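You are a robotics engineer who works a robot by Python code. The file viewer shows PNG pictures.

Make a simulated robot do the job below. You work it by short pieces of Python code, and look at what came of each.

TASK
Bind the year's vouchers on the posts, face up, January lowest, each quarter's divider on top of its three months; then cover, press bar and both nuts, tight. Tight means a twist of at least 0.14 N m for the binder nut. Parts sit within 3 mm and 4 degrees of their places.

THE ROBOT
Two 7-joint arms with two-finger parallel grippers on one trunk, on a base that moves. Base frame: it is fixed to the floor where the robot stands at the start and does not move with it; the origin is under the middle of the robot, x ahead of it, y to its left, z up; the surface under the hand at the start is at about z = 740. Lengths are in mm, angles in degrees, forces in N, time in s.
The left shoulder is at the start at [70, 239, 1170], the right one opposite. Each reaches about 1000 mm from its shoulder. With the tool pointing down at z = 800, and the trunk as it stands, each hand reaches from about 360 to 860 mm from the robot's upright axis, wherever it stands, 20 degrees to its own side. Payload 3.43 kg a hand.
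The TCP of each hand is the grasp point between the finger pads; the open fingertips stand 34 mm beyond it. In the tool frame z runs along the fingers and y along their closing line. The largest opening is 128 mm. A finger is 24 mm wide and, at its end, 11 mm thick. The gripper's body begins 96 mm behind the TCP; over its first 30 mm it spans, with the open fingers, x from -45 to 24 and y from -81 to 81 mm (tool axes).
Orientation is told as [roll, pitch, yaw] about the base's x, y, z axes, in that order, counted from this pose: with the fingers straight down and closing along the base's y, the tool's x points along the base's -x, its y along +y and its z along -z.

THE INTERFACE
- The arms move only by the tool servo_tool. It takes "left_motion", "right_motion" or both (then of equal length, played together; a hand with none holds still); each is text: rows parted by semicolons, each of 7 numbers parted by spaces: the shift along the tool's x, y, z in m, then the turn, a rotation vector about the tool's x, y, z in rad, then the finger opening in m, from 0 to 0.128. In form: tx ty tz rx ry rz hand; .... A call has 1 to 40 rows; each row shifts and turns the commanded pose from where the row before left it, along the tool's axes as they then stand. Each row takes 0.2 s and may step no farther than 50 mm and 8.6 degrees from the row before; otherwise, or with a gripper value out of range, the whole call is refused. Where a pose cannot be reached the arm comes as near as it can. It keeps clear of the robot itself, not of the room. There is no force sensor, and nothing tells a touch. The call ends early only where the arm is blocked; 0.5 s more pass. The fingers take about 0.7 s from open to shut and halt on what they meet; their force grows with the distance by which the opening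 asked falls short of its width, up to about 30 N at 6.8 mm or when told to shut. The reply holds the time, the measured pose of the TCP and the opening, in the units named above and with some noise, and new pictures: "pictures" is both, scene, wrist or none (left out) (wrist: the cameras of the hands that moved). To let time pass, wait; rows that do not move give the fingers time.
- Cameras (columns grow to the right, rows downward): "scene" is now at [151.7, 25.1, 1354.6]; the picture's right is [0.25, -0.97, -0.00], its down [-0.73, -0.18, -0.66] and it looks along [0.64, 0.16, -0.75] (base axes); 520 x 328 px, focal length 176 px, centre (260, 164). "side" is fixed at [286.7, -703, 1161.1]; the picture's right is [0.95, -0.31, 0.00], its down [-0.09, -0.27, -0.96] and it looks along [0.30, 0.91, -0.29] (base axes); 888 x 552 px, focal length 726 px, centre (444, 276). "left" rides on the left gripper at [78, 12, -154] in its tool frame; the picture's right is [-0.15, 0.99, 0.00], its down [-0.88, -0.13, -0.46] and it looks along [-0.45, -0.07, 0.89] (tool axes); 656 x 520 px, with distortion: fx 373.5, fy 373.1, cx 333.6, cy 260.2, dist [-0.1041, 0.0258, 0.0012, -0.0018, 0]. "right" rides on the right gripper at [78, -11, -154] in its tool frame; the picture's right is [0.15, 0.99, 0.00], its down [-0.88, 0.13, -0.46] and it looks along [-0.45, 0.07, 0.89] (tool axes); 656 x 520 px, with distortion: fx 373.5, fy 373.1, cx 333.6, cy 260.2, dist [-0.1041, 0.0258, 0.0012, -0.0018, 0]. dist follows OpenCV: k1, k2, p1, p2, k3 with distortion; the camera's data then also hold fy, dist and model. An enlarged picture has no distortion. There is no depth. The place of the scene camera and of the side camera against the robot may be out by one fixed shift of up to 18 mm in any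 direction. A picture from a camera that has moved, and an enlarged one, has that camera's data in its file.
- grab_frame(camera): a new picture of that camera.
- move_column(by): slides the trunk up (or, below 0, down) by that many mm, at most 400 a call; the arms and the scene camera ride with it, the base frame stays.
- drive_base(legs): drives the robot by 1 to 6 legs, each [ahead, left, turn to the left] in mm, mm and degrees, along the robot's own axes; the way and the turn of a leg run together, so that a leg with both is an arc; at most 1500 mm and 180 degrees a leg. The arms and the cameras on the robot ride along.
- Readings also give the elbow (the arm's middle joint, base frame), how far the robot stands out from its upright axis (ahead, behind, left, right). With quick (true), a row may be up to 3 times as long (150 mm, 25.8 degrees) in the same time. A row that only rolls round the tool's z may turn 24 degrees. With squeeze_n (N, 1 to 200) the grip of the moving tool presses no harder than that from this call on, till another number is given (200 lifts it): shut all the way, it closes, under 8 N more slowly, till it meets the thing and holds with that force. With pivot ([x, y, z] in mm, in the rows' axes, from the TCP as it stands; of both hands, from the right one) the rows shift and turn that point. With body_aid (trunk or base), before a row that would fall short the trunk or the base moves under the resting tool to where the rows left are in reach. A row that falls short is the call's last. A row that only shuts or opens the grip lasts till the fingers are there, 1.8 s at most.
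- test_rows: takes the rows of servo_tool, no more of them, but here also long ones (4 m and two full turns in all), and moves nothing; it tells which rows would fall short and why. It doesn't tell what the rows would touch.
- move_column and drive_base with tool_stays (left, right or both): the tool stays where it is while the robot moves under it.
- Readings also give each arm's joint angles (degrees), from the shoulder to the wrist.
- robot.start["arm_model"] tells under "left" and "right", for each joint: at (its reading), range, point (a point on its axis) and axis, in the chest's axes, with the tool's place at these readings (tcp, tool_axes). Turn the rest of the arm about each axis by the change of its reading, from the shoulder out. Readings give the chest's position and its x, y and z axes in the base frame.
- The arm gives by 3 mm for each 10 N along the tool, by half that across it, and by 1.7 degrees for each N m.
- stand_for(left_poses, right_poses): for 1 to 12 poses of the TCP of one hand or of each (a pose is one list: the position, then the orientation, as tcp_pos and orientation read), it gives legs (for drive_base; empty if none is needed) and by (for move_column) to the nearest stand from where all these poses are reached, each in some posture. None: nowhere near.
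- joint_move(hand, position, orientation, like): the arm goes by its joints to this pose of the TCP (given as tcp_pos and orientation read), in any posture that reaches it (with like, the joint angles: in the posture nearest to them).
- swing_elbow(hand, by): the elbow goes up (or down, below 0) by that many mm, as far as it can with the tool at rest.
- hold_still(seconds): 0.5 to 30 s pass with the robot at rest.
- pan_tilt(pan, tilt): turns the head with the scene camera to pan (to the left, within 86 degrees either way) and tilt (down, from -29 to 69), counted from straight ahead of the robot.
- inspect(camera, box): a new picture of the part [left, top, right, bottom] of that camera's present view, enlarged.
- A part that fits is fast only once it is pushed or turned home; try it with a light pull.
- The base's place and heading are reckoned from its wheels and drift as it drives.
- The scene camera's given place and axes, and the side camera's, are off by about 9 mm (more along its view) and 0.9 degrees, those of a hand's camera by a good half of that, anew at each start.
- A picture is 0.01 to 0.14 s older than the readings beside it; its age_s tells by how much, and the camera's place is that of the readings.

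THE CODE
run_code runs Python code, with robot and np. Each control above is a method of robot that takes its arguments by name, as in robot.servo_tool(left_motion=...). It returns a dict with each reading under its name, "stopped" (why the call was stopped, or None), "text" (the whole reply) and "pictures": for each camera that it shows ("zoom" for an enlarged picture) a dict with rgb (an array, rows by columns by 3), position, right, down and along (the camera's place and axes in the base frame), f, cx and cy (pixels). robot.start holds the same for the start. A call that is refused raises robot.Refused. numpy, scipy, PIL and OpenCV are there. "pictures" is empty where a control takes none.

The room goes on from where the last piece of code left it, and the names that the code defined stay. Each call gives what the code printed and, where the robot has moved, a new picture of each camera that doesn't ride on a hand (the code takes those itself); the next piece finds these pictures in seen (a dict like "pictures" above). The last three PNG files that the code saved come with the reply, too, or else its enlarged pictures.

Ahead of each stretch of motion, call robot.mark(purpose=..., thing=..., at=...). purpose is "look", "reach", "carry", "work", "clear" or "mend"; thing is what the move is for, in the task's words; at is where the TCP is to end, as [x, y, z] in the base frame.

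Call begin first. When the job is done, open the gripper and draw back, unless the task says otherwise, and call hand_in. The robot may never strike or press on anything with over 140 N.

Request:
begin()

```text
The code runs in /workdir/runs/start0.
time: 0.0
left_tcp_pos: [534.6, 491.7, 1131.5]
left_orientation: [0.0, 0.1, 0.1]
left_opening: 127.9
left_joint angles: [101.1, -12.8, 72.8, 96.8, 76.5, 107.9, 92.3]
left_elbow: [487.7, 175.3, 1262.1]
right_tcp_pos: [360.8, -8.4, 1256.3]
right_orientation: [0.0, 0.2, 0.1]
right_opening: 128.1
right_joint angles: [110.4, 10.0, -55.0, 111.6, -54.1, 114.9, -63.9]
right_elbow: [463.2, -287.8, 1337.3]
trunk travel left (down, up): [-650.0, 290.0]
robot x, y, heading: [-2.1, -1.2, 0.1]
stands out: [590.0, 299.0, 573.0, 364.0]
chest position: [5.1, 0.6, 1168.5]
chest axes: [[1.0, 0.0, -0.0043], [0.0, 1.0, -0.0006], [0.0043, 0.0006, 1.0]]
head pan, tilt: [14.2, 48.3]
at 0 s; pictures: scene, side
```

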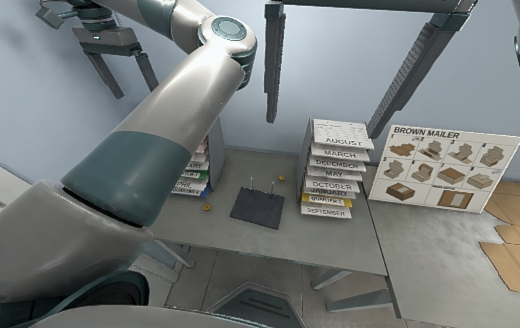

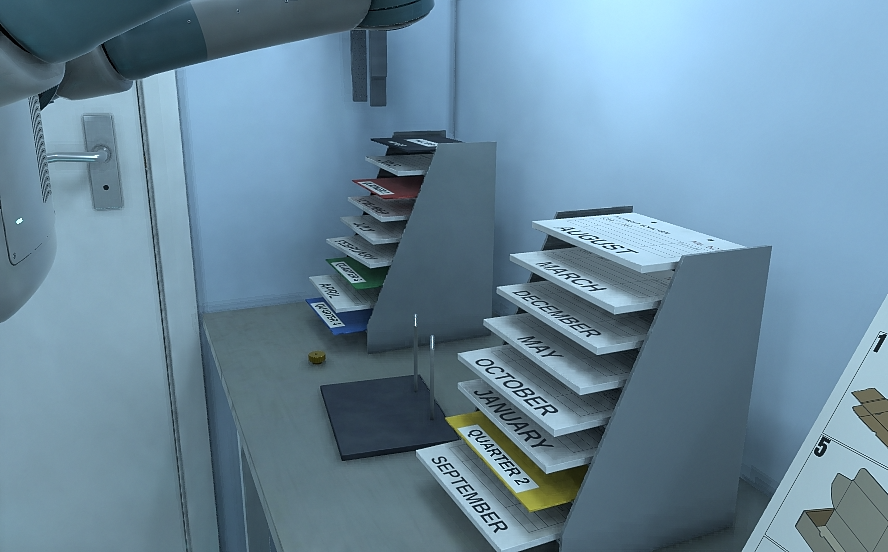

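```python
import numpy as np, cv2
from PIL import Image
print(robot.start.keys())
print(robot.start['text'])
print(robot.start['arm_model'])
for k,v in robot.start['pictures'].items():
    print(k,{a:b for a,b in v.items() if a!='rgb'})
def save(p,name): Image.fromarray(p['rgb']).save(name)
r=robot.inspect(camera='scene',box=[160,100,390,245]); z=r['pictures']['zoom']; print(r['text']); print({a:b for a,b in z.items() if a!='rgb'}, z['rgb'].shape); save(z,'a.png')
r=robot.inspect(camera='side',box=[280,110,520,360]); z=r['pictures']['zoom']; save(z,'b.png')
r=robot.inspect(camera='side',box=[290,290,530,480]); z=r['pictures']['zoom']; save(z,'c.png')
```

```text
dict_keys(['stopped', 'text', 'time', 'left_tcp_pos', 'left_orientation', 'left_opening', 'left_joint angles', 'left_elbow', 'right_tcp_pos', 'right_orientation', 'right_opening', 'right_joint angles', 'right_elbow', 'trunk travel left (down, up)', 'robot x, y, heading', 'stands out', 'chest position', 'chest axes', 'head pan, tilt', 'pictures', 'arm_model'])
time: 0.0
left_tcp_pos: [534.6, 491.7, 1131.5]
left_orientation: [0.0, 0.1, 0.1]
left_opening: 127.9
left_joint angles: [101.1, -12.8, 72.8, 96.8, 76.5, 107.9, 92.3]
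left_elbow: [487.7, 175.3, 1262.1]
right_tcp_pos: [360.8, -8.4, 1256.3]
right_orientation: [0.0, 0.2, 0.1]
right_opening: 128.1
right_joint angles: [110.4, 10.0, -55.0, 111.6, -54.1, 114.9, -63.9]
right_elbow: [463.2, -287.8, 1337.3]
trunk travel left (down, up): [-650.0, 290.0]
robot x, y, heading: [-2.1, -1.2, 0.1]
stands out: [590.0, 299.0, 573.0, 364.0]
chest position: [5.1, 0.6, 1168.5]
chest axes: [[1.0, 0.0, -0.0043], [0.0, 1.0, -0.0006], [0.0043, 0.0006, 1.0]]
head pan, tilt: [14.2, 48.3]
{'left': {'at': [101.09, -12.82, 72.76, 96.8, 76.5, 107.87, 92.25], 'range': [[-66.0, 170.0], [-23.0, 147.0], [-147.0, 147.0], [2.0, 144.0], [-164.0, 164.0], [-115.0, 115.0], [-172.0, 172.0]], 'point': [[65.0, 162.6, 0.7], [65.0, 238.8, 0.8], [187.9, 210.2, 25.4], [479.5, 174.1, 93.7], [514.9, 272.9, 134.3], [523.0, 490.5, 204.7], [523.4, 490.5, 149.7]], 'axis': [[0.0, -1.0, -0.0006], [-0.1965, -0.0006, 0.9805], [-0.9561, 0.222, -0.1915], [-0.2521, -0.2895, 0.9234], [-0.0354, -0.9508, -0.3077], [-0.9992, 0.0396, -0.0076], [-0.0076, -0.0006, 1.0]], 'slides': [False, False, False, False, False, False, False], 'tcp': [524.7, 490.6, -31.3], 'tool_axes': [[-1.0, 0.0003, -0.0076], [0.0003, 1.0, 0.0006], [0.0076, 0.0006, -1.0]]}, 'right': {'at': [110.38, 10.02, -54.99, 111.56, -54.06, 114.93, -63.91], 'range': [[-66.0, 170.0], [-23.0, 147.0], [-147.0, 147.0], [2.0, 144.0], [-164.0, 164.0], [-115.0, 115.0], [-172.0, 172.0]], 'point': [[65.0, -164.0, 0.5], [65.0, -240.1, 0.5], [183.5, -262.5, 45.1], [457.6, -288.4, 168.2], [441.4, -196.4, 230.9], [349.3, -10.1, 326.8], [349.7, -10.1, 271.8]], 'axis': [[0.0, -1.0, -0.0006], [0.3522, 0.0005, -0.9359], [0.9217, -0.1742, 0.3467], [-0.3819, -0.5653, 0.7311], [-0.4026, 0.8139, 0.419], [-0.8977, -0.4406, -0.0068], [0.0072, 0.0006, -1.0]], 'slides':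 [False, False, False, False, False, False, False], 'tcp': [351.0, -10.0, 90.8], 'tool_axes': [[-1.0, -0.0009, -0.0072], [-0.0009, 1.0, 0.0006], [0.0072, 0.0006, -1.0]]}}
scene {'position': array([ 151.7,   25.1, 1354.6]), 'right': array([ 2.458e-01, -9.693e-01, -5.000e-04]), 'down': array([-0.7271, -0.1841, -0.6614]), 'along': array([ 0.641,  0.163, -0.75 ]), 'f': 176.2, 'cx': 260.0, 'cy': 164.0, 'age_s': 0.112}
right {'position': array([ 284.2,  -20.6, 1409.7]), 'right': array([-0.1482,  0.989 , -0.001 ]), 'down': array([0.8807, 0.1323, 0.4547]), 'along': array([ 0.4498,  0.0665, -0.8906]), 'f': 373.5, 'cx': 333.6, 'cy': 260.2, 'fy': 373.1, 'dist': array([-0.1041,  0.0258,  0.0012, -0.0018,  0.    ]), 'model': 'radial', 'age_s': 0.11}
left {'position': array([ 458.2,  503.3, 1288. ]), 'right': array([ 0.1471,  0.9891, -0.0018]), 'down': array([ 0.881 , -0.1302,  0.4548]), 'along': array([ 0.4496, -0.0685, -0.8906]), 'f': 373.5, 'cx': 333.6, 'cy': 260.2, 'fy': 373.1, 'dist': array([-0.1041,  0.0258,  0.0012, -0.0018,  0.    ]), 'model': 'radial', 'age_s': 0.105}
side {'position': array([ 286.7, -703. , 1161.1]), 'right': array([ 0.9507, -0.3101,  0.    ]), 'down': array([-0.0886, -0.2716, -0.9583]), 'along': array([ 0.2972,  0.9111, -0.2857]), 'f': 725.5, 'cx': 444.0, 'cy': 276.0, 'age_s': 0.104}
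2.26 times; it has an f, cx and cy of its own
{'position': array([ 151.7,   25.1, 1354.6]), 'right': array([ 2.458e-01, -9.693e-01, -5.000e-04]), 'down': array([-0.7271, -0.1841, -0.6614]), 'along': array([ 0.641,  0.163, -0.75 ]), 'f': 398.3, 'cx': 226.1, 'cy': 144.8, 'age_s': 0.112} (328, 520, 3)
at 0 s; pictures: a.png, b.png, c.png
```

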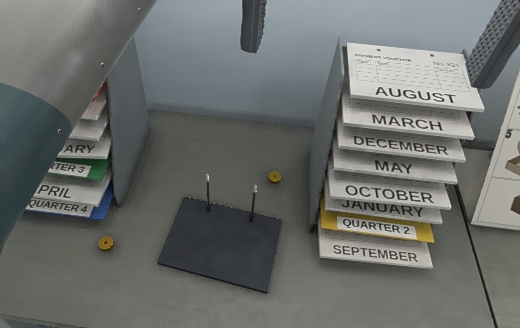

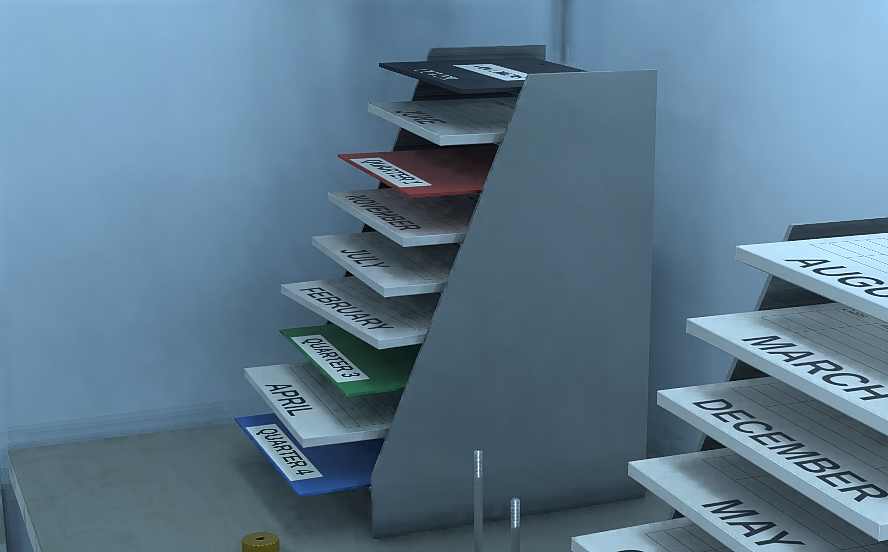

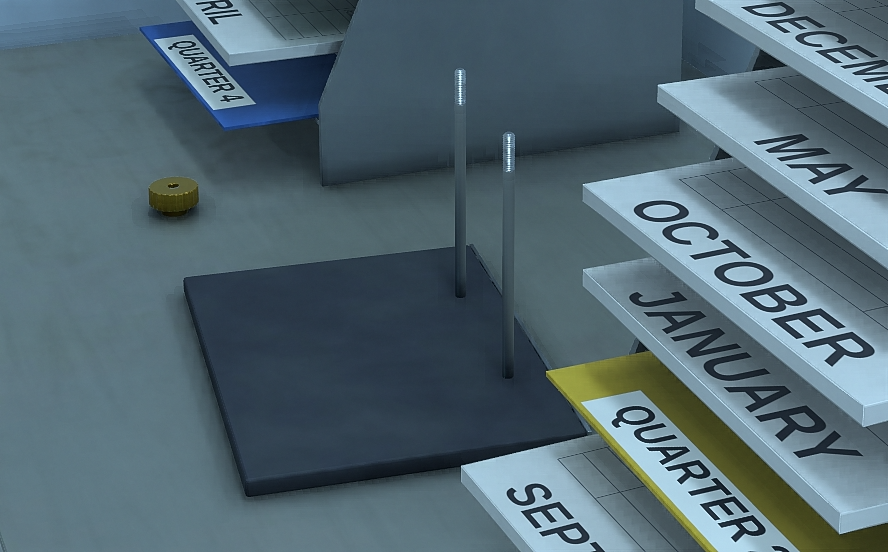

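```python
for c in ['left','right']:
    r=robot.grab_frame(camera=c); save(r['pictures'][c],c+'.png')
r=robot.inspect(camera='side',box=[380,180,780,552]); z=r['pictures']['zoom']; save(z,'c.png')
```

```text
at 0 s; pictures: left.png, right.png, c.png
```

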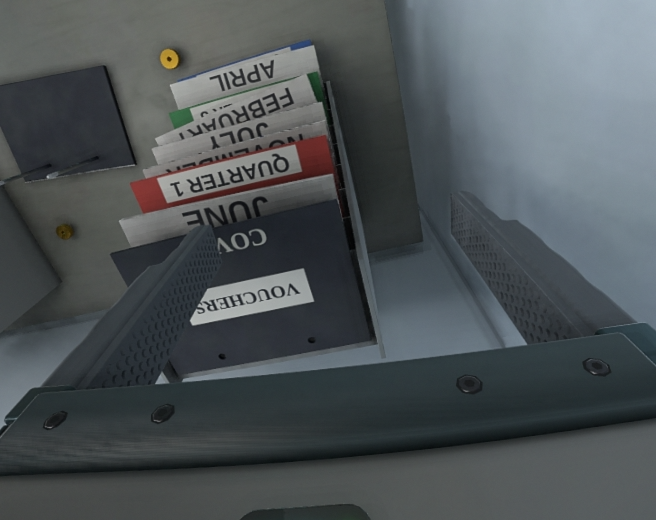

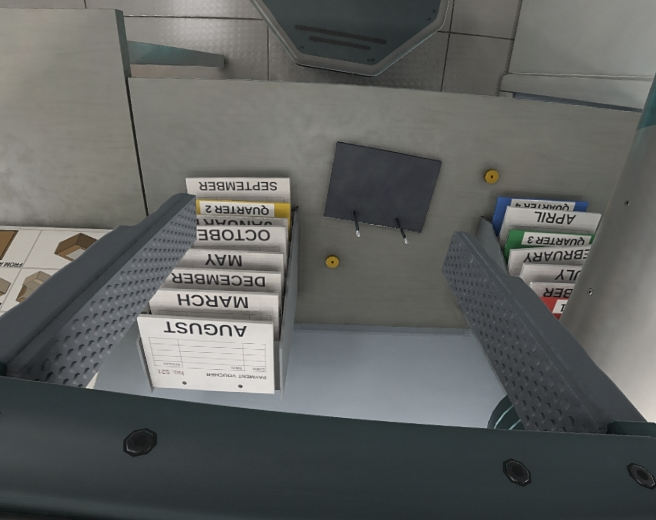

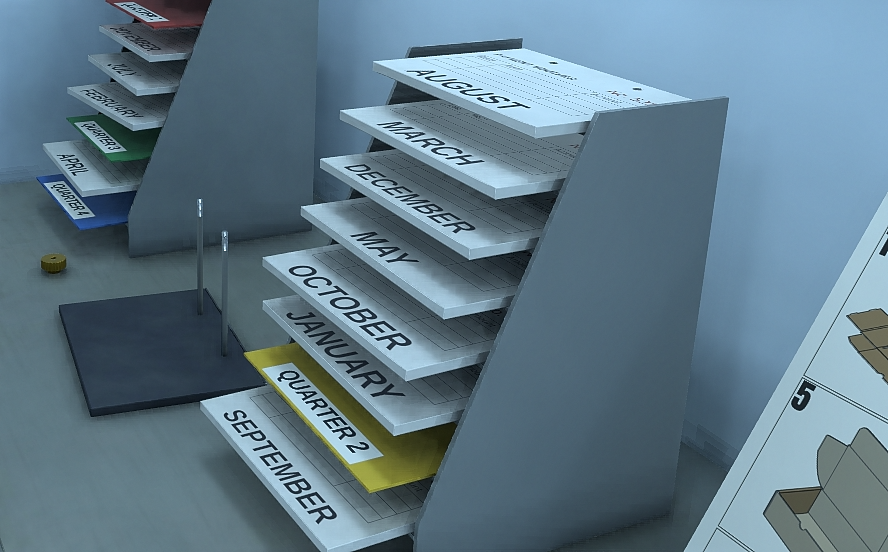

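```python
def zoom(cam,box,name=None):
    r=robot.inspect(camera=cam,box=[int(b) for b in box]); z=r['pictures']['zoom']
    if name: save(z,name)
    return z
z1=zoom('right',[300,125,470,275],'a.png')
z2=zoom('left',[0,40,200,250],'b.png')
z3=zoom('scene',[205,160,305,235],'c.png')
```

```text
at 0 s; pictures: a.png, b.png, c.png
```

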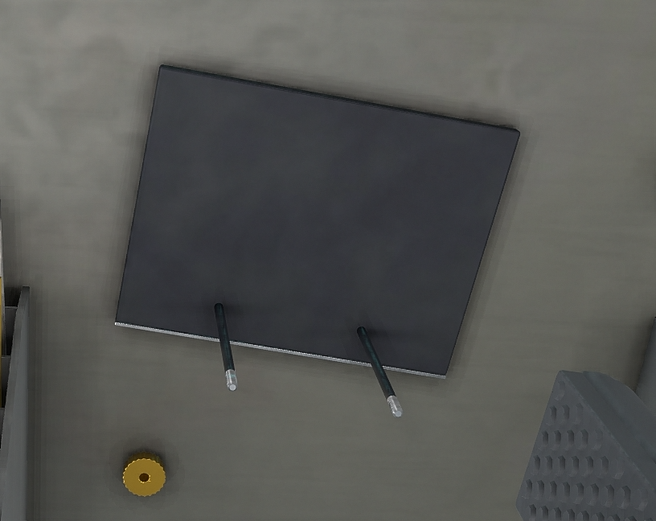

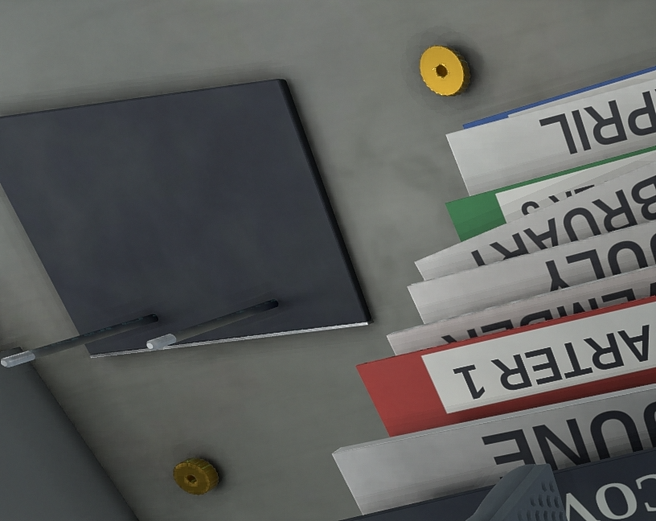

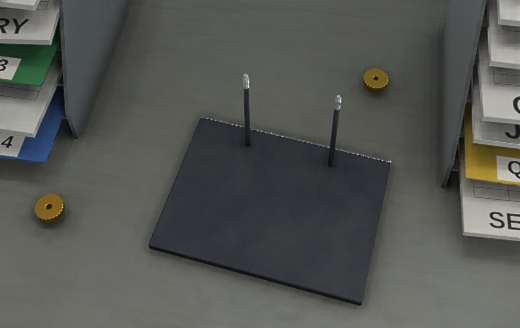

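```python
z1=zoom('left',[100,190,400,400],'a.png')
z2=zoom('right',[110,160,330,410],'b.png')
z3=zoom('side',[350,110,510,210],'c.png')
```

```text
at 0 s; pictures: a.png, b.png, c.png
```

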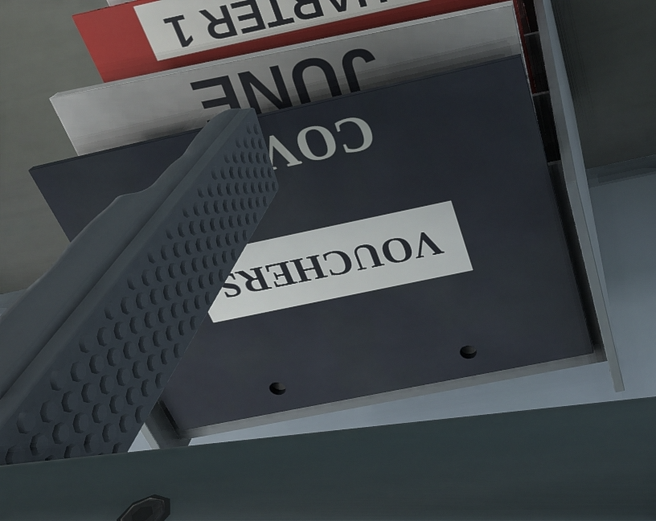

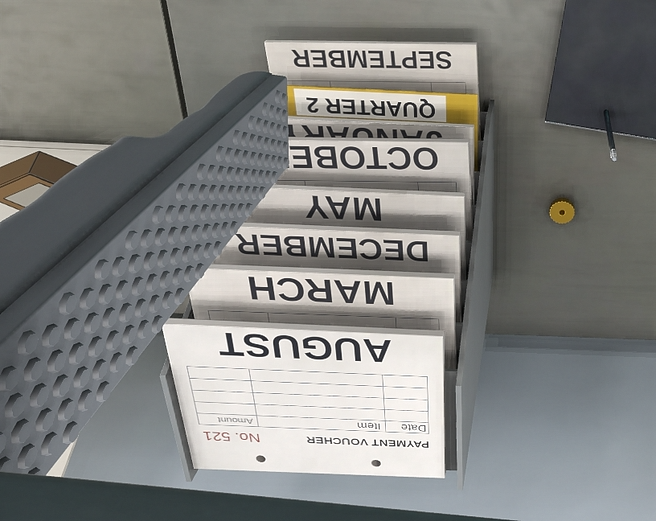

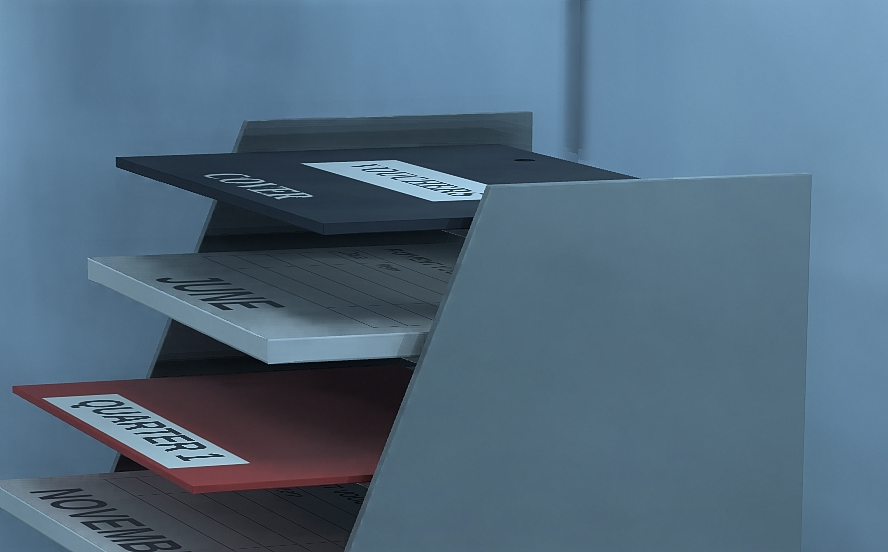

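```python
z1=zoom('side',[380,360,480,450],'a.png')
z2=zoom('right',[315,195,445,255],'b.png')
z3=zoom('side',[190,280,420,552],'c.png')
```

```text
at 0 s; pictures: a.png, b.png, c.png
```

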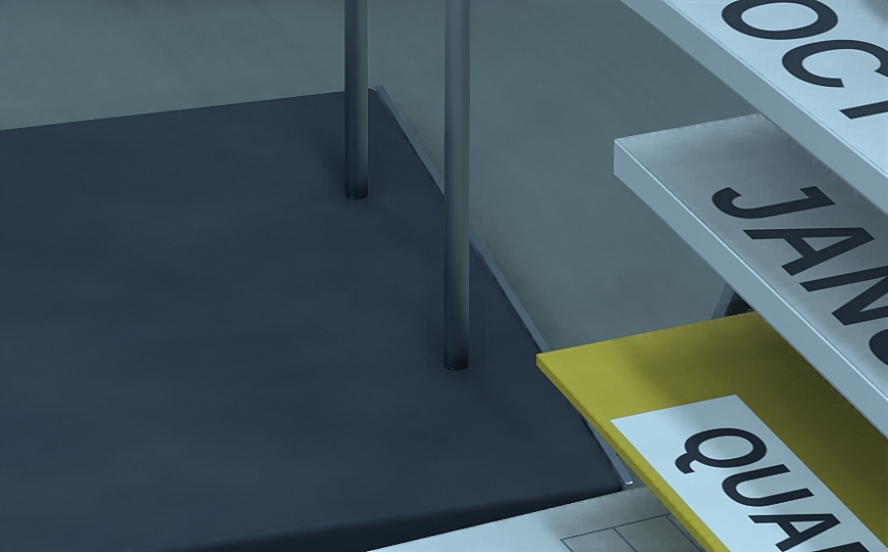

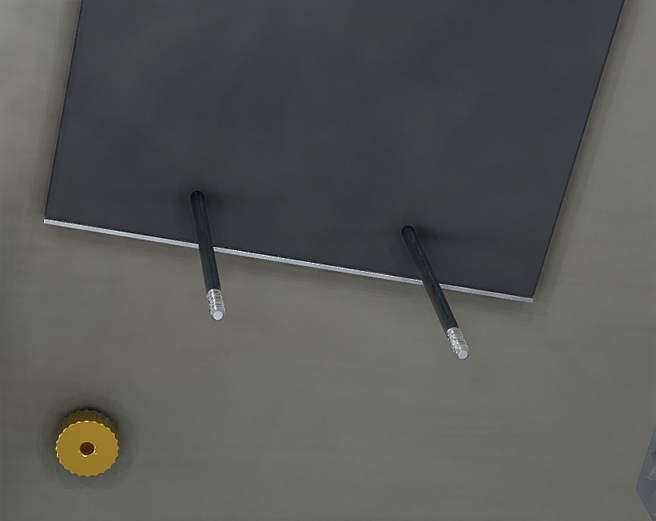

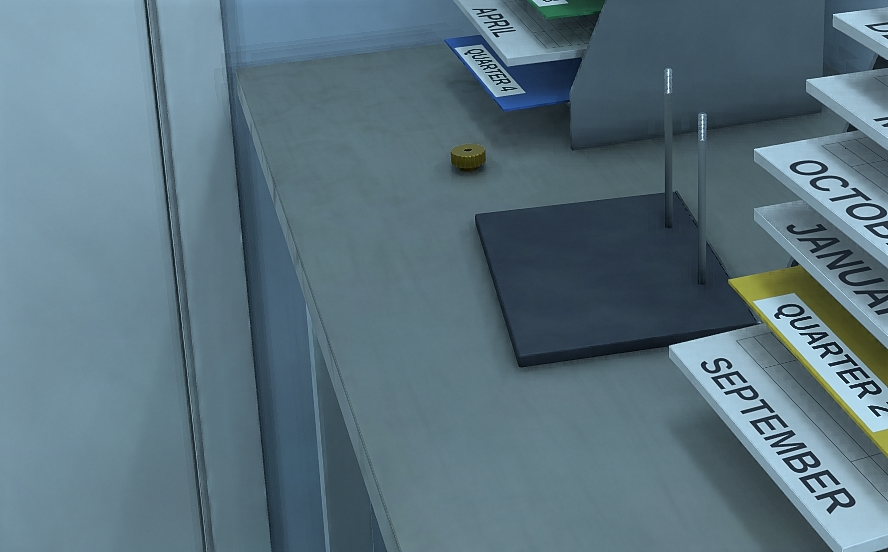

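```python
from scipy.spatial.transform import Rotation as Rot
np.set_printoptions(precision=1,suppress=True,linewidth=160)
def camR(p):
    R=np.array([p['right'],p['down'],p['along']],float).T
    u,s,vt=np.linalg.svd(R); return u@vt
def ray(p,u,v):
    if 'dist' in p and p.get('dist') is not None:
        K=np.array([[p['f'],0,p['cx']],[0,p.get('fy',p['f']),p['cy']],[0,0,1]])
        x,y=cv2.undistortPointsIter(np.array([[[u,v]]],float),K,np.array(p['dist'],float),None,None,(cv2.TERM_CRITERIA_COUNT|cv2.TERM_CRITERIA_EPS,50,1e-9))[0,0]
    else:
        x=(u-p['cx'])/p['f']; y=(v-p['cy'])/p.get('fy',p['f'])
    d=camR(p)@np.array([x,y,1.]); return np.array(p['position'],float),d/np.linalg.norm(d)
def onz(p,u,v,z):
    o,d=ray(p,u,v); return o+d*(z-o[2])/d[2]
def tri(obs):
    A=np.zeros((3,3));b=np.zeros(3);rs=[ray(*o) for o in obs]
    for o,d in rs:
        M=np.eye(3)-np.outer(d,d);A+=M;b+=M@o
    X=np.linalg.solve(A,b)
    return X,[round(float(np.linalg.norm(np.cross(X-o,d))),1) for o,d in rs]
def proj(p,X):
    X=np.atleast_2d(np.array(X,float)); c=(X-p['position'])@camR(p)
    x=c[:,0]/c[:,2];y=c[:,1]/c[:,2]
    if 'dist' in p and p.get('dist') is not None:
        k1,k2,p1,p2,k3=p['dist'];r2=x*x+y*y;f=1+k1*r2+k2*r2**2+k3*r2**3
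        x,y=x*f+2*p1*x*y+p2*(r2+2*x*x),y*f+p1*(r2+2*y*y)+2*p2*x*y
    return np.squeeze(np.stack([p['cx']+p['f']*x,p['cy']+p.get('fy',p['f'])*y],1))
S0=robot.start['pictures']
sc,sd,L0,R0=S0['scene'],S0['side'],S0['left'],S0['right']
print('postL top',tri([(sd,415.5,314),(R0,406,241),(L0,48,177)]))
print('postR top',tri([(sd,432.5,335),(R0,358.5,235),(sc,273,181)]))
print('postL bot',tri([(sd,415.5,390),(R0,396.5,218),(L0,97,158)]))
print('postR bot',tri([(sd,432.5,418),(R0,355,211)]))
print('nutL',tri([(sd,317,354),(R0,491.5,177),(L0,169,59)]))
print('nutR',tri([(R0,332,263),(L0,63,232),(sc,282,178)]))
print('Sep left corner',tri([(sd,416,450),(R0,290,178)]))
print('Aug left corner',tri([(sd,532,221),(R0,273,323)]))
print('Aug right corner',tri([(sd,641,266),(R0,137,315)]))
print('Q4 left corner',tri([(sd,305,299),(L0,313,41)]))
print('Q4 right corner',tri([(sd,334,332),(R0,497,197)]))
print('cover left corner',tri([(sd,371,138.5),(L0,337,200)]))
print('cover right corner',tri([(sd,408,150),(L0,110,253)]))
for n,(u,v) in dict(a=(337,141),b=(442,161),c=(425,232),d=(324,216)).items(): print(n,onz(R0,u,v,746))
for (u,v) in [(130,78),(500,97),(640,112),(145,215),(300,325),(470,330)]: print(onz(R0,u,v,740))
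```

```text
postL top (array([515.5, 133.5, 850.7]), [6.1, 1.7, 4.4])
postR top (array([519.2,  62.9, 847.8]), [3.5, 8.4, 8.1])
postL bot (array([515. , 135. , 744.2]), [5.9, 1.8, 4.5])
postR bot (array([515. ,  53. , 745.5]), [3.7, 3.7])
nutL (array([408.1, 289.7, 748.5]), [7.2, 2.0, 5.5])
nutR (array([615.2,  35.6, 754. ]), [11.4, 3.0, 10.5])
Sep left corner (array([459.9, -71.1, 780.7]), [3.1, 3.1])
Aug left corner (array([ 590.9,  -56. , 1007.5]), [1.0, 1.0])
Aug right corner (array([ 602.2, -236.6, 1010.2]), [3.5, 3.5])
Q4 left corner (array([420.3, 482.8, 772. ]), [4.7, 4.7])
Q4 right corner (array([438.7, 297.8, 776.3]), [4.2, 4.2])
cover left corner (array([ 544.4,  492.3, 1034.5]), [5.0, 5.0])
cover right corner (array([ 558.7,  310.1, 1035. ]), [4.5, 4.5])
a [388.9   0.5 746. ]
b [393.8 190.9 746. ]
c [532.4 194.9 746. ]
d [529.5  -2.8 746. ]
[ 332.1 -359.6  740. ]
[270.8 263.9 740. ]
[244.2 529.7 740. ]
[ 578.9 -347.5  740. ]
[793.2 -20.3 740. ]
[752.3 362.3 740. ]
at 0 s; pictures: none, as the robot has not moved
```

```python
z1=zoom('scene',[320,140,520,328],'a.png')
z2=zoom('side',[640,380,888,552],'b.png')
z3=zoom('left',[280,0,520,380],'c.png')
```

```text
at 0 s; pictures: a.png, b.png, c.png
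```

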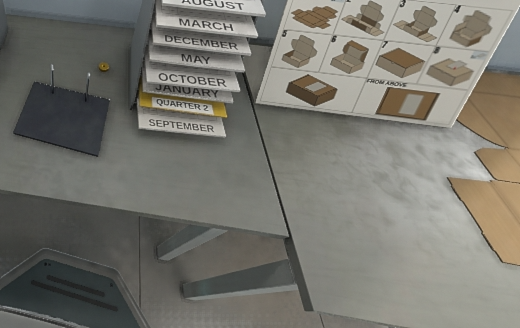

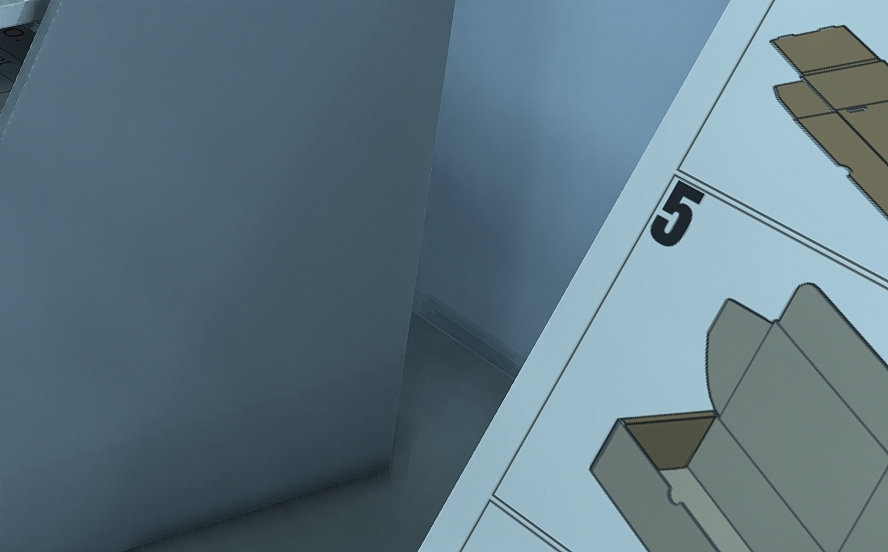

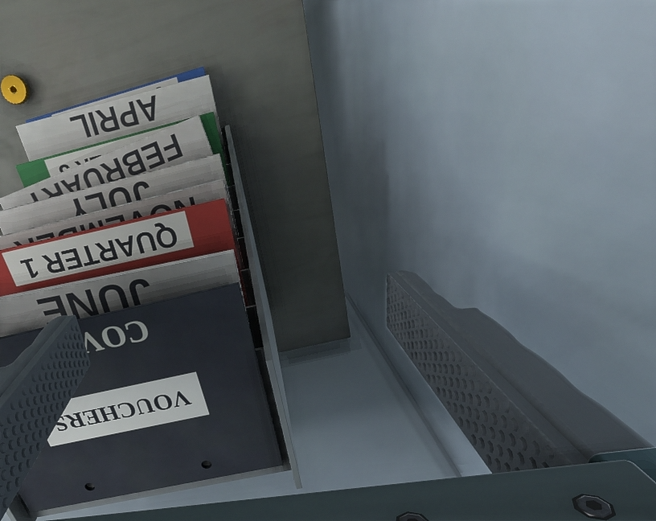

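```python
z1=zoom('scene',[280,110,390,225],'a.png')
z2=zoom('scene',[150,130,310,260],'b.png')
z3=zoom('side',[400,380,620,552],'c.png')
```

```text
at 0 s; pictures: a.png, b.png, c.png
```

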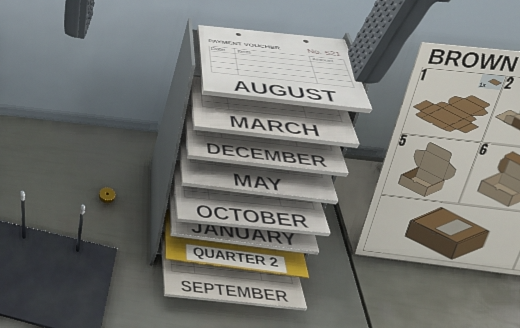

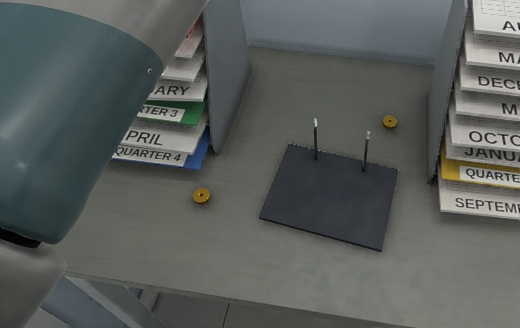

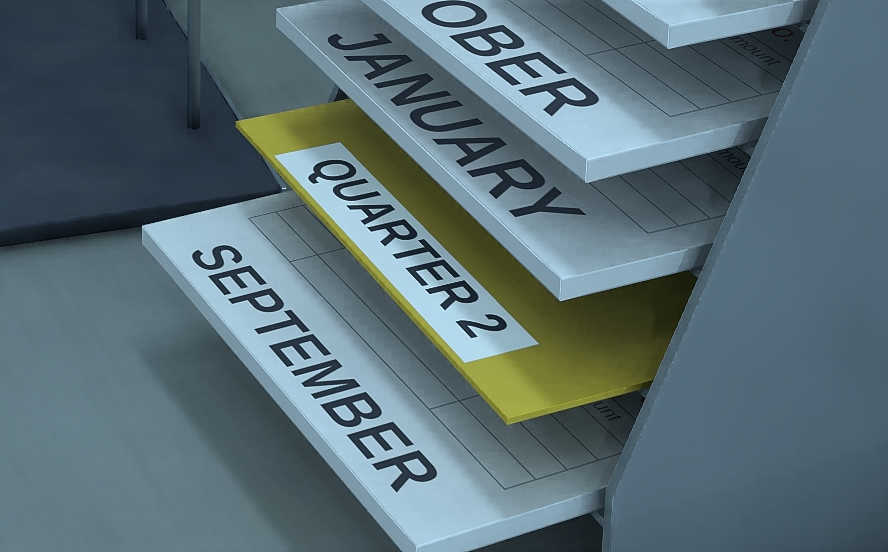

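```python
z1=zoom('scene',[20,0,180,110],'a.png')
z2=zoom('scene',[240,0,520,150],'b.png')
z3=zoom('side',[300,0,470,120],'c.png')
```

```text
at 0 s; pictures: a.png, b.png, c.png
```

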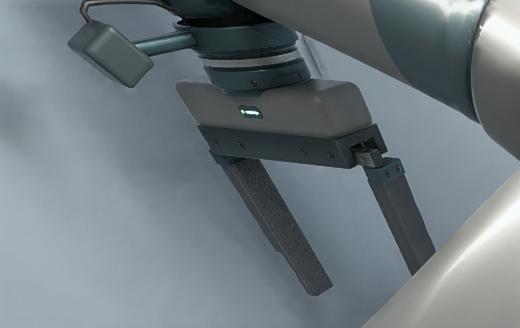

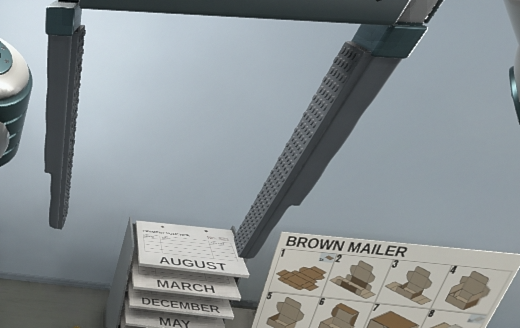

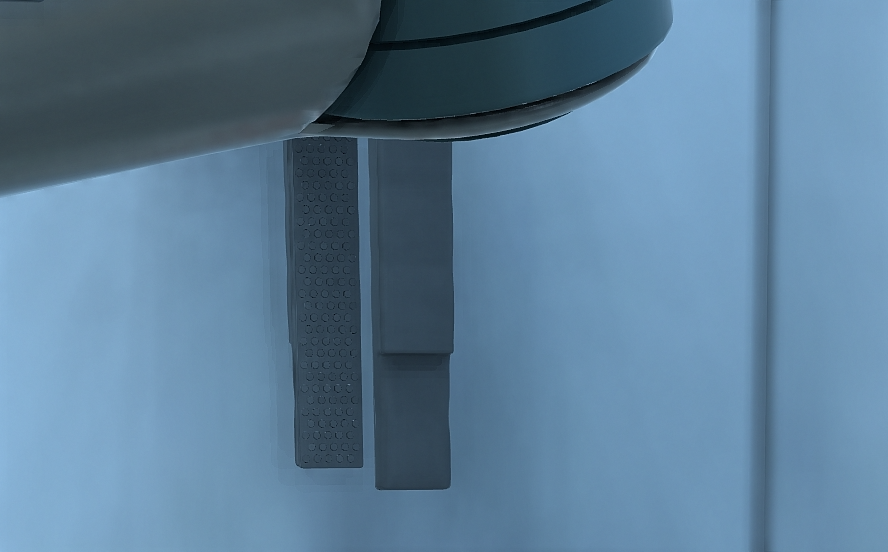

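```python
def rect(p,z,x0,x1,y0,y1,s):
    xs=np.arange(x1,x0,-s);ys=np.arange(y1,y0,-s)
    X,Y=np.meshgrid(xs,ys,indexing='ij')
    P=np.stack([X.ravel(),Y.ravel(),np.full(X.size,z)],1)
    uv=proj(p,P).reshape(X.shape+(2,)).astype(np.float32)
    return cv2.remap(p['rgb'],uv[...,0]-0.5,uv[...,1]-0.5,cv2.INTER_LINEAR)
ims=[rect(p,740,200,850,-450,700,1.6) for p in (sc,sd,L0,R0)]
im=np.vstack([np.hstack(ims[:2]),np.hstack(ims[2:])])
Image.fromarray(im).save('a.png')
```

```text
at 0 s; pictures: a.png
```

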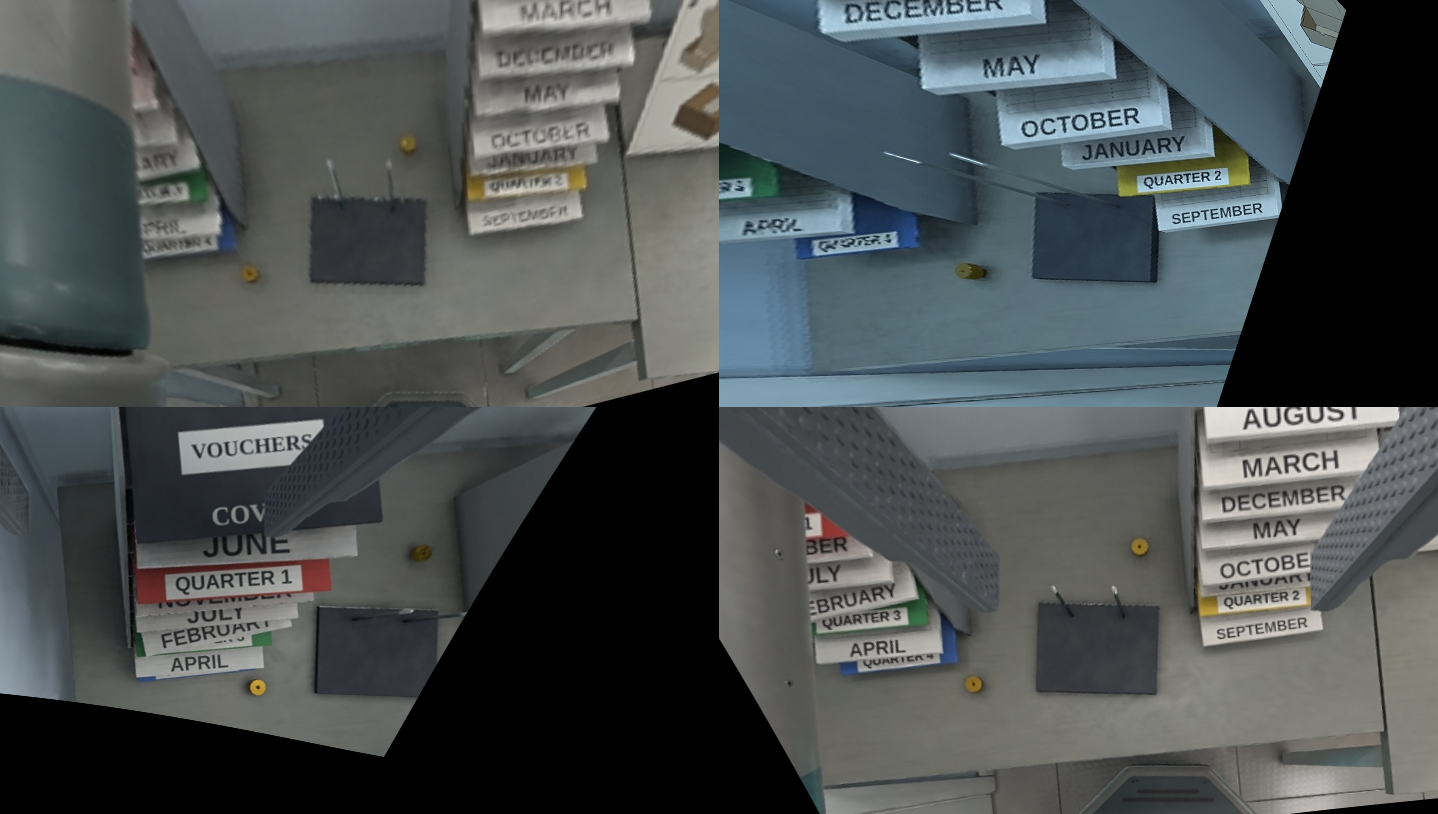

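```python
def enh(im):
    lab=cv2.cvtColor(im,cv2.COLOR_RGB2LAB); lab[...,0]=cv2.createCLAHE(4,(3,3)).apply(lab[...,0]); return cv2.cvtColor(lab,cv2.COLOR_LAB2RGB)
z1=zoom('right',[280,200,500,350]); Image.fromarray(enh(z1['rgb'])).save('a.png')
z2=zoom('side',[330,280,530,440]); Image.fromarray(enh(z2['rgb'])).save('b.png')
z3=zoom('left',[0,130,150,340]); Image.fromarray(enh(z3['rgb'])).save('c.png')
```

```text
at 0 s; pictures: a.png, b.png, c.png
```

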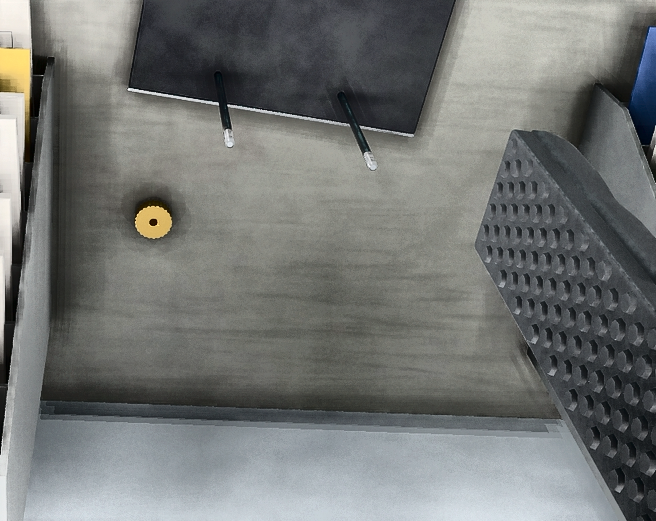

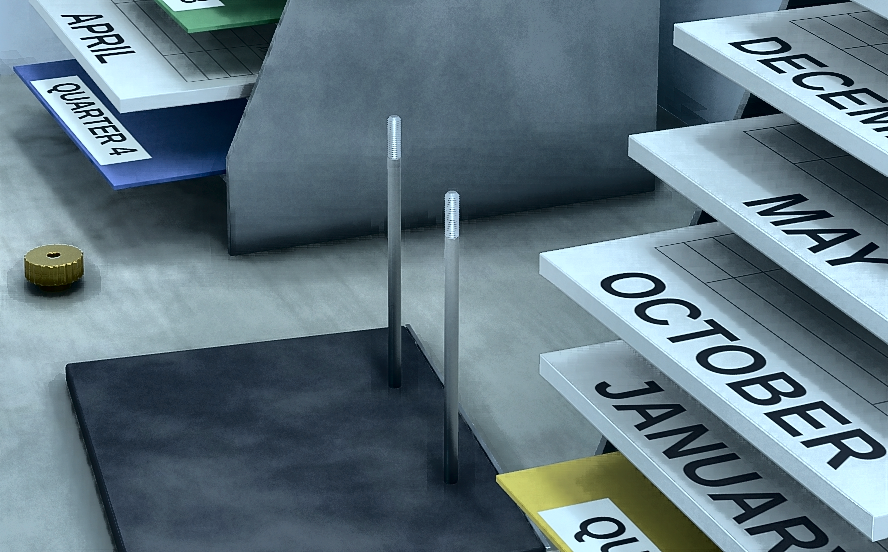

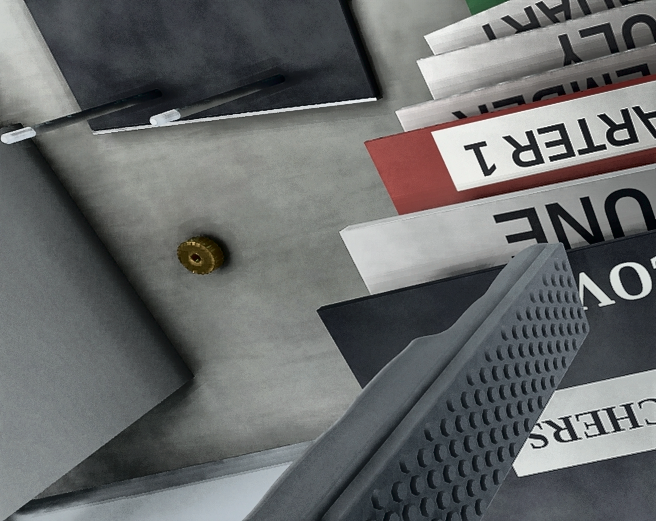

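```python
def zat(cam,X,mag=6.0,name=None,base=None):
    p=base if base is not None else robot.grab_frame(camera=cam)['pictures'][cam]
    h,w=p['rgb'].shape[:2]; u,v=proj(p,X); bw,bh=w/mag,h/mag
    l=int(round(np.clip(u-bw/2,0,w-bw))); t=int(round(np.clip(v-bh/2,0,h-bh)))
    return zoom(cam,[l,t,min(w,l+int(round(bw))),min(h,t+int(round(bh)))],name)
Z0={}
Z0['side_posts']=zoom('side',[350,295,498,387],'a.png')
Z0['side_aug']=zoom('side',[620,185,768,277],'b.png')
Z0['left_cover']=zoom('left',[212,300,322,387],'c.png')
for k,z in Z0.items(): print(k,z['f'],z['cx'],z['cy'])
```

```text
side_posts 4353.2 564.0 -114.0
side_aug 4353.2 -1056.0 546.0
left_cover 2173.1 722.5 -232.4
at 0 s; pictures: a.png, b.png, c.png
```

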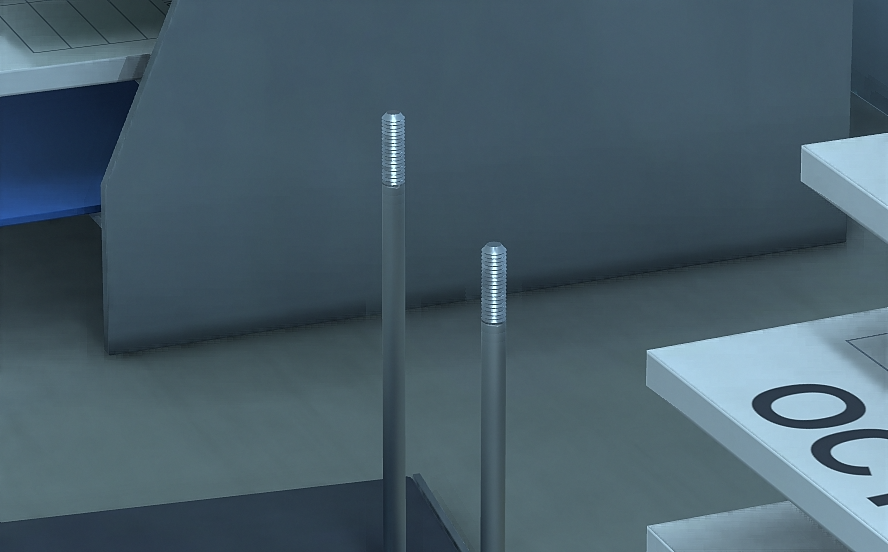

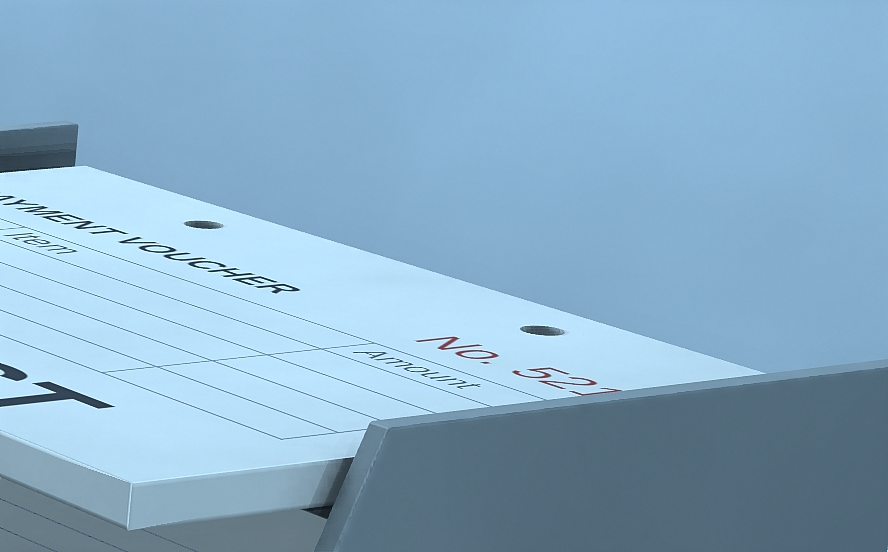

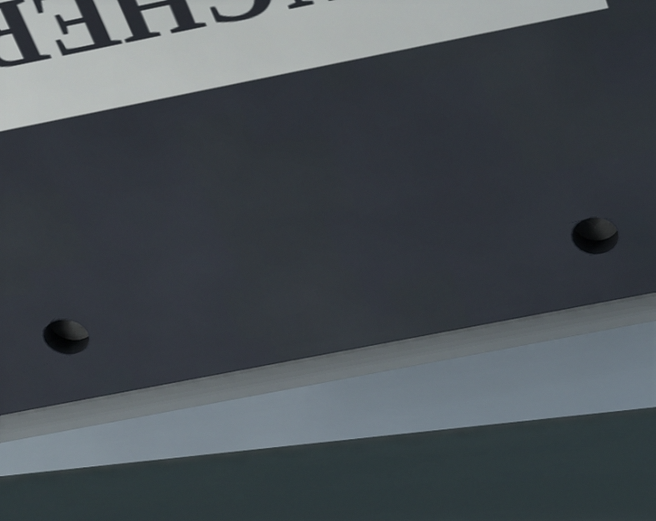

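```python
from scipy.optimize import least_squares
AM=robot.start['arm_model']
RD=np.diag([-1.,1,-1])
def Rof(o): return Rot.from_euler('xyz',o,degrees=True).as_matrix()@RD
def oof(R): return Rot.from_matrix(R@RD).as_euler('xyz',degrees=True)
def fk(h,q):
    m=AM[h];R=np.eye(3);t=np.zeros(3);pts=[]
    for i in range(7):
        p=np.array(m['point'][i]);a=np.array(m['axis'][i]);a=a/np.linalg.norm(a)
        pts.append(R@p+t)
        Ri=Rot.from_rotvec(a*np.radians(q[i]-m['at'][i])).as_matrix()
        t=R@(p-Ri@p)+t;R=R@Ri
    return R@np.array(m['tcp'])+t,R@np.array(m['tool_axes']).T,np.array(pts)
def Rlev(h,yaw=0,th=0):
    return Rof([90-th,0,-90+yaw]) if h=='left' else Rof([-90+th,0,90+yaw])
def ik(h,P,R,chest,q0,w=0.02):
    rg=np.array(AM[h]['range'])
    def f(q):
        p,r,_=fk(h,q)
        return np.r_[p+chest-P,200*Rot.from_matrix(r@R.T).as_rotvec(),w*(q-q0)]
    s=least_squares(f,np.clip(q0,rg[:,0]+3.1,rg[:,1]-3.1),bounds=(rg[:,0]+3,rg[:,1]-3))
    return s.x,np.linalg.norm(s.fun[:6])
print(Rlev('left'),Rlev('right'),Rlev('left',0,10)[:,2],Rlev('right',0,10)[:,2])
keys={'right':[((495,-150,842),4,0),((583,-146,1006),4,0),((455,-160,810),4,14),((345,-168,830),4,14),((385,95,865),-1.5,0),((385,95,775),-1.5,8)],
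'left':[((420,390,805),4,14),((310,385,830),4,14),((540,400,1034),4,0),((385,95,865),-1.5,0),((385,95,775),-1.5,8)]}
for chest in [np.array([-295,0,1168.]),np.array([-245,0,1168.]),np.array([-295,0,1068.])]:
  print('chest',chest)
  for h in keys:
    for P,yaw,th in keys[h]:
        q0=np.array([0,20,0,90,0,0,0.])
        best=None
        for s7 in (-90,90):
            q0[6]=s7
            q,e=ik(h,np.array(P),Rlev(h,yaw,th),chest,q0)
            c=e*100+np.linalg.norm(q-q0)
            if best is None or c<best[0]: best=(c,q,e)
        _,q,e=best
        print(h,P,q,round(e,1),'elbow',fk(h,q)[2][3]+chest)
```

```text
[[-0.  0.  1.]
 [ 1.  0.  0.]
 [ 0.  1. -0.]] [[-0. -0.  1.]
 [-1.  0. -0.]
 [ 0. -1. -0.]] [ 1.   0.  -0.2] [ 1.  -0.  -0.2]
chest [-295.    0. 1168.]
right (495, -150, 842) [ 17.3  -5.9  -3.9  89.4  -5.3 -17.4 -89.5] 0.0 elbow [ -70.2 -193.2  772.4]
right (583, -146, 1006) [ 36.5  -5.6  -4.8  86.6  -5.8 -33.7 -86.8] 0.0 elbow [  51.2 -195.6  846.6]
right (455, -160, 810) [ 14.1  -3.3  -6.2  99.   -5.2 -37.6 -86.8] 0.0 elbow [ -93.  -211.3  762.2]
right (345, -168, 830) [  1.2  -2.1  -7.6 119.3  -5.7 -45.1 -86.9] 0.0 elbow [-186.5 -220.1  741.5]
right (385, 95, 865) [ 10.8 -20.  -31.7  89.3 -74.7 -37.8 -32.5] 0.0 elbow [-126.7  -77.2  784.5]
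right (385, 95, 775) [  9.6 -20.  -29.3  81.3 -74.6 -36.9 -28.3] 0.0 elbow [-134.1  -78.3  782.1]
left (420, 390, 805) [  8.7  18.1   2.1 101.7   9.1 -35.1 -80.6] 0.0 elbow [-134.4  373.6  772.1]
left (310, 385, 830) [ -5.3  19.2   6.7 121.2   9.  -41.4 -78. ] 0.0 elbow [-233.1  383.3  764.1]
left (540, 400, 1034) [ 33.3  19.7  -0.2  94.8  10.9 -38.4 -81.9] 0.0 elbow [ 20.4 383.3 850.8]
left (385, 95, 865) [  3.2 -16.7  -6.1 108.6 -14.5 -23.1 -92.8] 0.0 elbow [-172.8  112.7  762. ]
left (385, 95, 775) [  1.7 -16.6  -3.9 100.8 -14.5 -21.4 -92.3] 0.0 elbow [-183.1  114.2  760.2]
chest [-245.    0. 1168.]
right (495, -150, 842) [ 10.8  -5.8  -4.9  98.7  -5.7 -20.1 -89.4] 0.0 elbow [ -66.5 -193.5  756.7]
right (583, -146, 1006) [ 30.7  -5.5  -5.9  97.6  -6.1 -39.  -86.9] 0.0 elbow [  67.2 -195.8  819.9]
right (455, -160, 810) [  7.7  -3.3  -6.9 107.6  -5.8 -39.9 -87. ] 0.0 elbow [ -88.6 -211.3  749.6]
right (345, -168, 830) [ -5.3  -2.2  -8.2 126.2  -6.4 -45.5 -87.4] 0.0 elbow [-185.6 -218.8  739.4]
right (385, 95, 865) [  3.9 -20.  -34.3  96.4 -76.3 -38.3 -34.9] 0.0 elbow [-124.6  -76.1  775.2]
right (385, 95, 775) [  2.4 -20.  -31.4  88.5 -76.1 -37.2 -30.6] 0.0 elbow [-133.8  -77.3  773.5]
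left (420, 390, 805) [  1.9  18.6   4.1 109.5   9.  -36.5 -79.5] 0.0 elbow [-132.3  378.1  765.1]
left (310, 385, 830) [-12.6  19.2   9.2 127.4   9.3 -40.7 -77.3] 0.0 elbow [-234.6  384.5  768.2]
left (540, 400, 1034) [ 27.5  21.1   1.6 104.9  10.8 -42.9 -80. ] 0.0 elbow [ 34.7 394.3 830.6]
left (385, 95, 865) [ -3.6 -16.7  -8.3 115.8 -14.8 -23.7 -93.5] 0.0 elbow [-171.7  111.4  758.5]
left (385, 95, 775) [ -5.2 -16.6  -5.9 107.8 -14.5 -21.8 -92.9] 0.0 elbow [-182.8  113.   757.9]
chest [-295.    0. 1068.]
right (495, -150, 842) [ 22.   -5.2  -5.8 100.4  -6.1 -33.  -87.6] 0.0 elbow [ -38.8 -197.5  686. ]
right (583, -146, 1006) [ 44.3  -5.1  -5.8  91.1  -5.1 -46.  -86. ] 0.0 elbow [  92.2 -198.8  787.3]
right (455, -160, 810) [ 20.   -2.8  -7.5 109.   -4.8 -53.6 -86.2] 0.0 elbow [ -51.4 -214.9  678.5]
right (345, -168, 830) [  9.7  -2.   -8.7 129.3  -5.5 -63.6 -86.8] 0.0 elbow [-124.3 -220.1  652.5]
right (385, 95, 865) [ 17.1 -20.  -35.6  99.4 -59.8 -49.6 -48.9] 0.0 elbow [-86.3 -75.5 698.5]
right (385, 95, 775) [ 13.3 -20.  -33.2  93.8 -59.  -47.8 -46.4] 0.0 elbow [-110.9  -76.5  689.4]
left (420, 390, 805) [ 14.2  21.2   2.5 111.9  10.9 -50.6 -78.5] 0.0 elbow [-99.1 395.5 690.7]
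left (310, 385, 830) [  2.   24.    7.5 131.4  11.9 -58.7 -74.4] 0.0 elbow [-182.   417.3  680.8]
left (540, 400, 1034) [ 42.3  21.3  -0.9  98.2  12.6 -50.4 -81.8] 0.0 elbow [ 64.1 393.9 796.5]
left (385, 95, 865) [  9.7 -16.5  -9.5 119.  -16.7 -40.3 -91.7] 0.0 elbow [-127.8  111.9  671.1]
left (385, 95, 775) [  5.8 -16.   -8.  113.1 -16.6 -38.5 -90.7] 0.0 elbow [-154.2  116.2  663.9]
at 0 s; pictures: none, as the robot has not moved
```

```python
print('table left edge',[onz(L0,u,v,740) for u,v in [(386,5),(405,130),(422,241)]])
print('table corner side',onz(sd,203,313,740))
print('wall foot',[onz(R0,u,v,0) for u,v in [(518,5),(512,50),(505,85)]])
for yy in (520,560,600):
    for (u,v) in [(50,157),(102,155),(150,300),(190,300)]:
        o,d=ray(sd,u,v); print(yy,(u,v),o+d*(yy-o[1])/d[1])
z=zoom('right',[440,0,656,171],'a.png')
z=zoom('scene',[0,140,260,328],'b.png')
print(robot.stand_for(left_poses=[list(P)+list(oof(Rlev('left',y,t))) for P,y,t in keys['left']],right_poses=[list(P)+list(oof(Rlev('right',y,t))) for P,y,t in keys['right']])['text'])
```

```text
table left edge [array([384.4, 580.9, 740. ]), array([544.1, 592.1, 740. ]), array([721.2, 607.6, 740. ])]
table corner side [257.6 555.9 740. ]
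wall foot [array([-37.1, 550.1,   0. ]), array([ 99.2, 572.8,   0. ]), array([213.5, 583.7,   0. ])]
520 (50, 157) [  64.1  520.  1021.3]
520 (102, 155) [ 135.6  520.  1021.5]
520 (150, 300) [178.4 520.  783.4]
520 (190, 300) [240. 520. 777.]
560 (50, 157) [  56.8  560.  1016.7]
560 (102, 155) [ 130.7  560.  1016.9]
560 (150, 300) [174.9 560.  771.1]
560 (190, 300) [238.5 560.  764.5]
600 (50, 157) [  49.5  600.  1012.1]
600 (102, 155) [ 125.7  600.  1012.4]
600 (150, 300) [171.3 600.  758.7]
600 (190, 300) [236.9 600.  751.9]
legs: []
by: 100.0
at 0 s; pictures: scene, side, a.png, b.png
```

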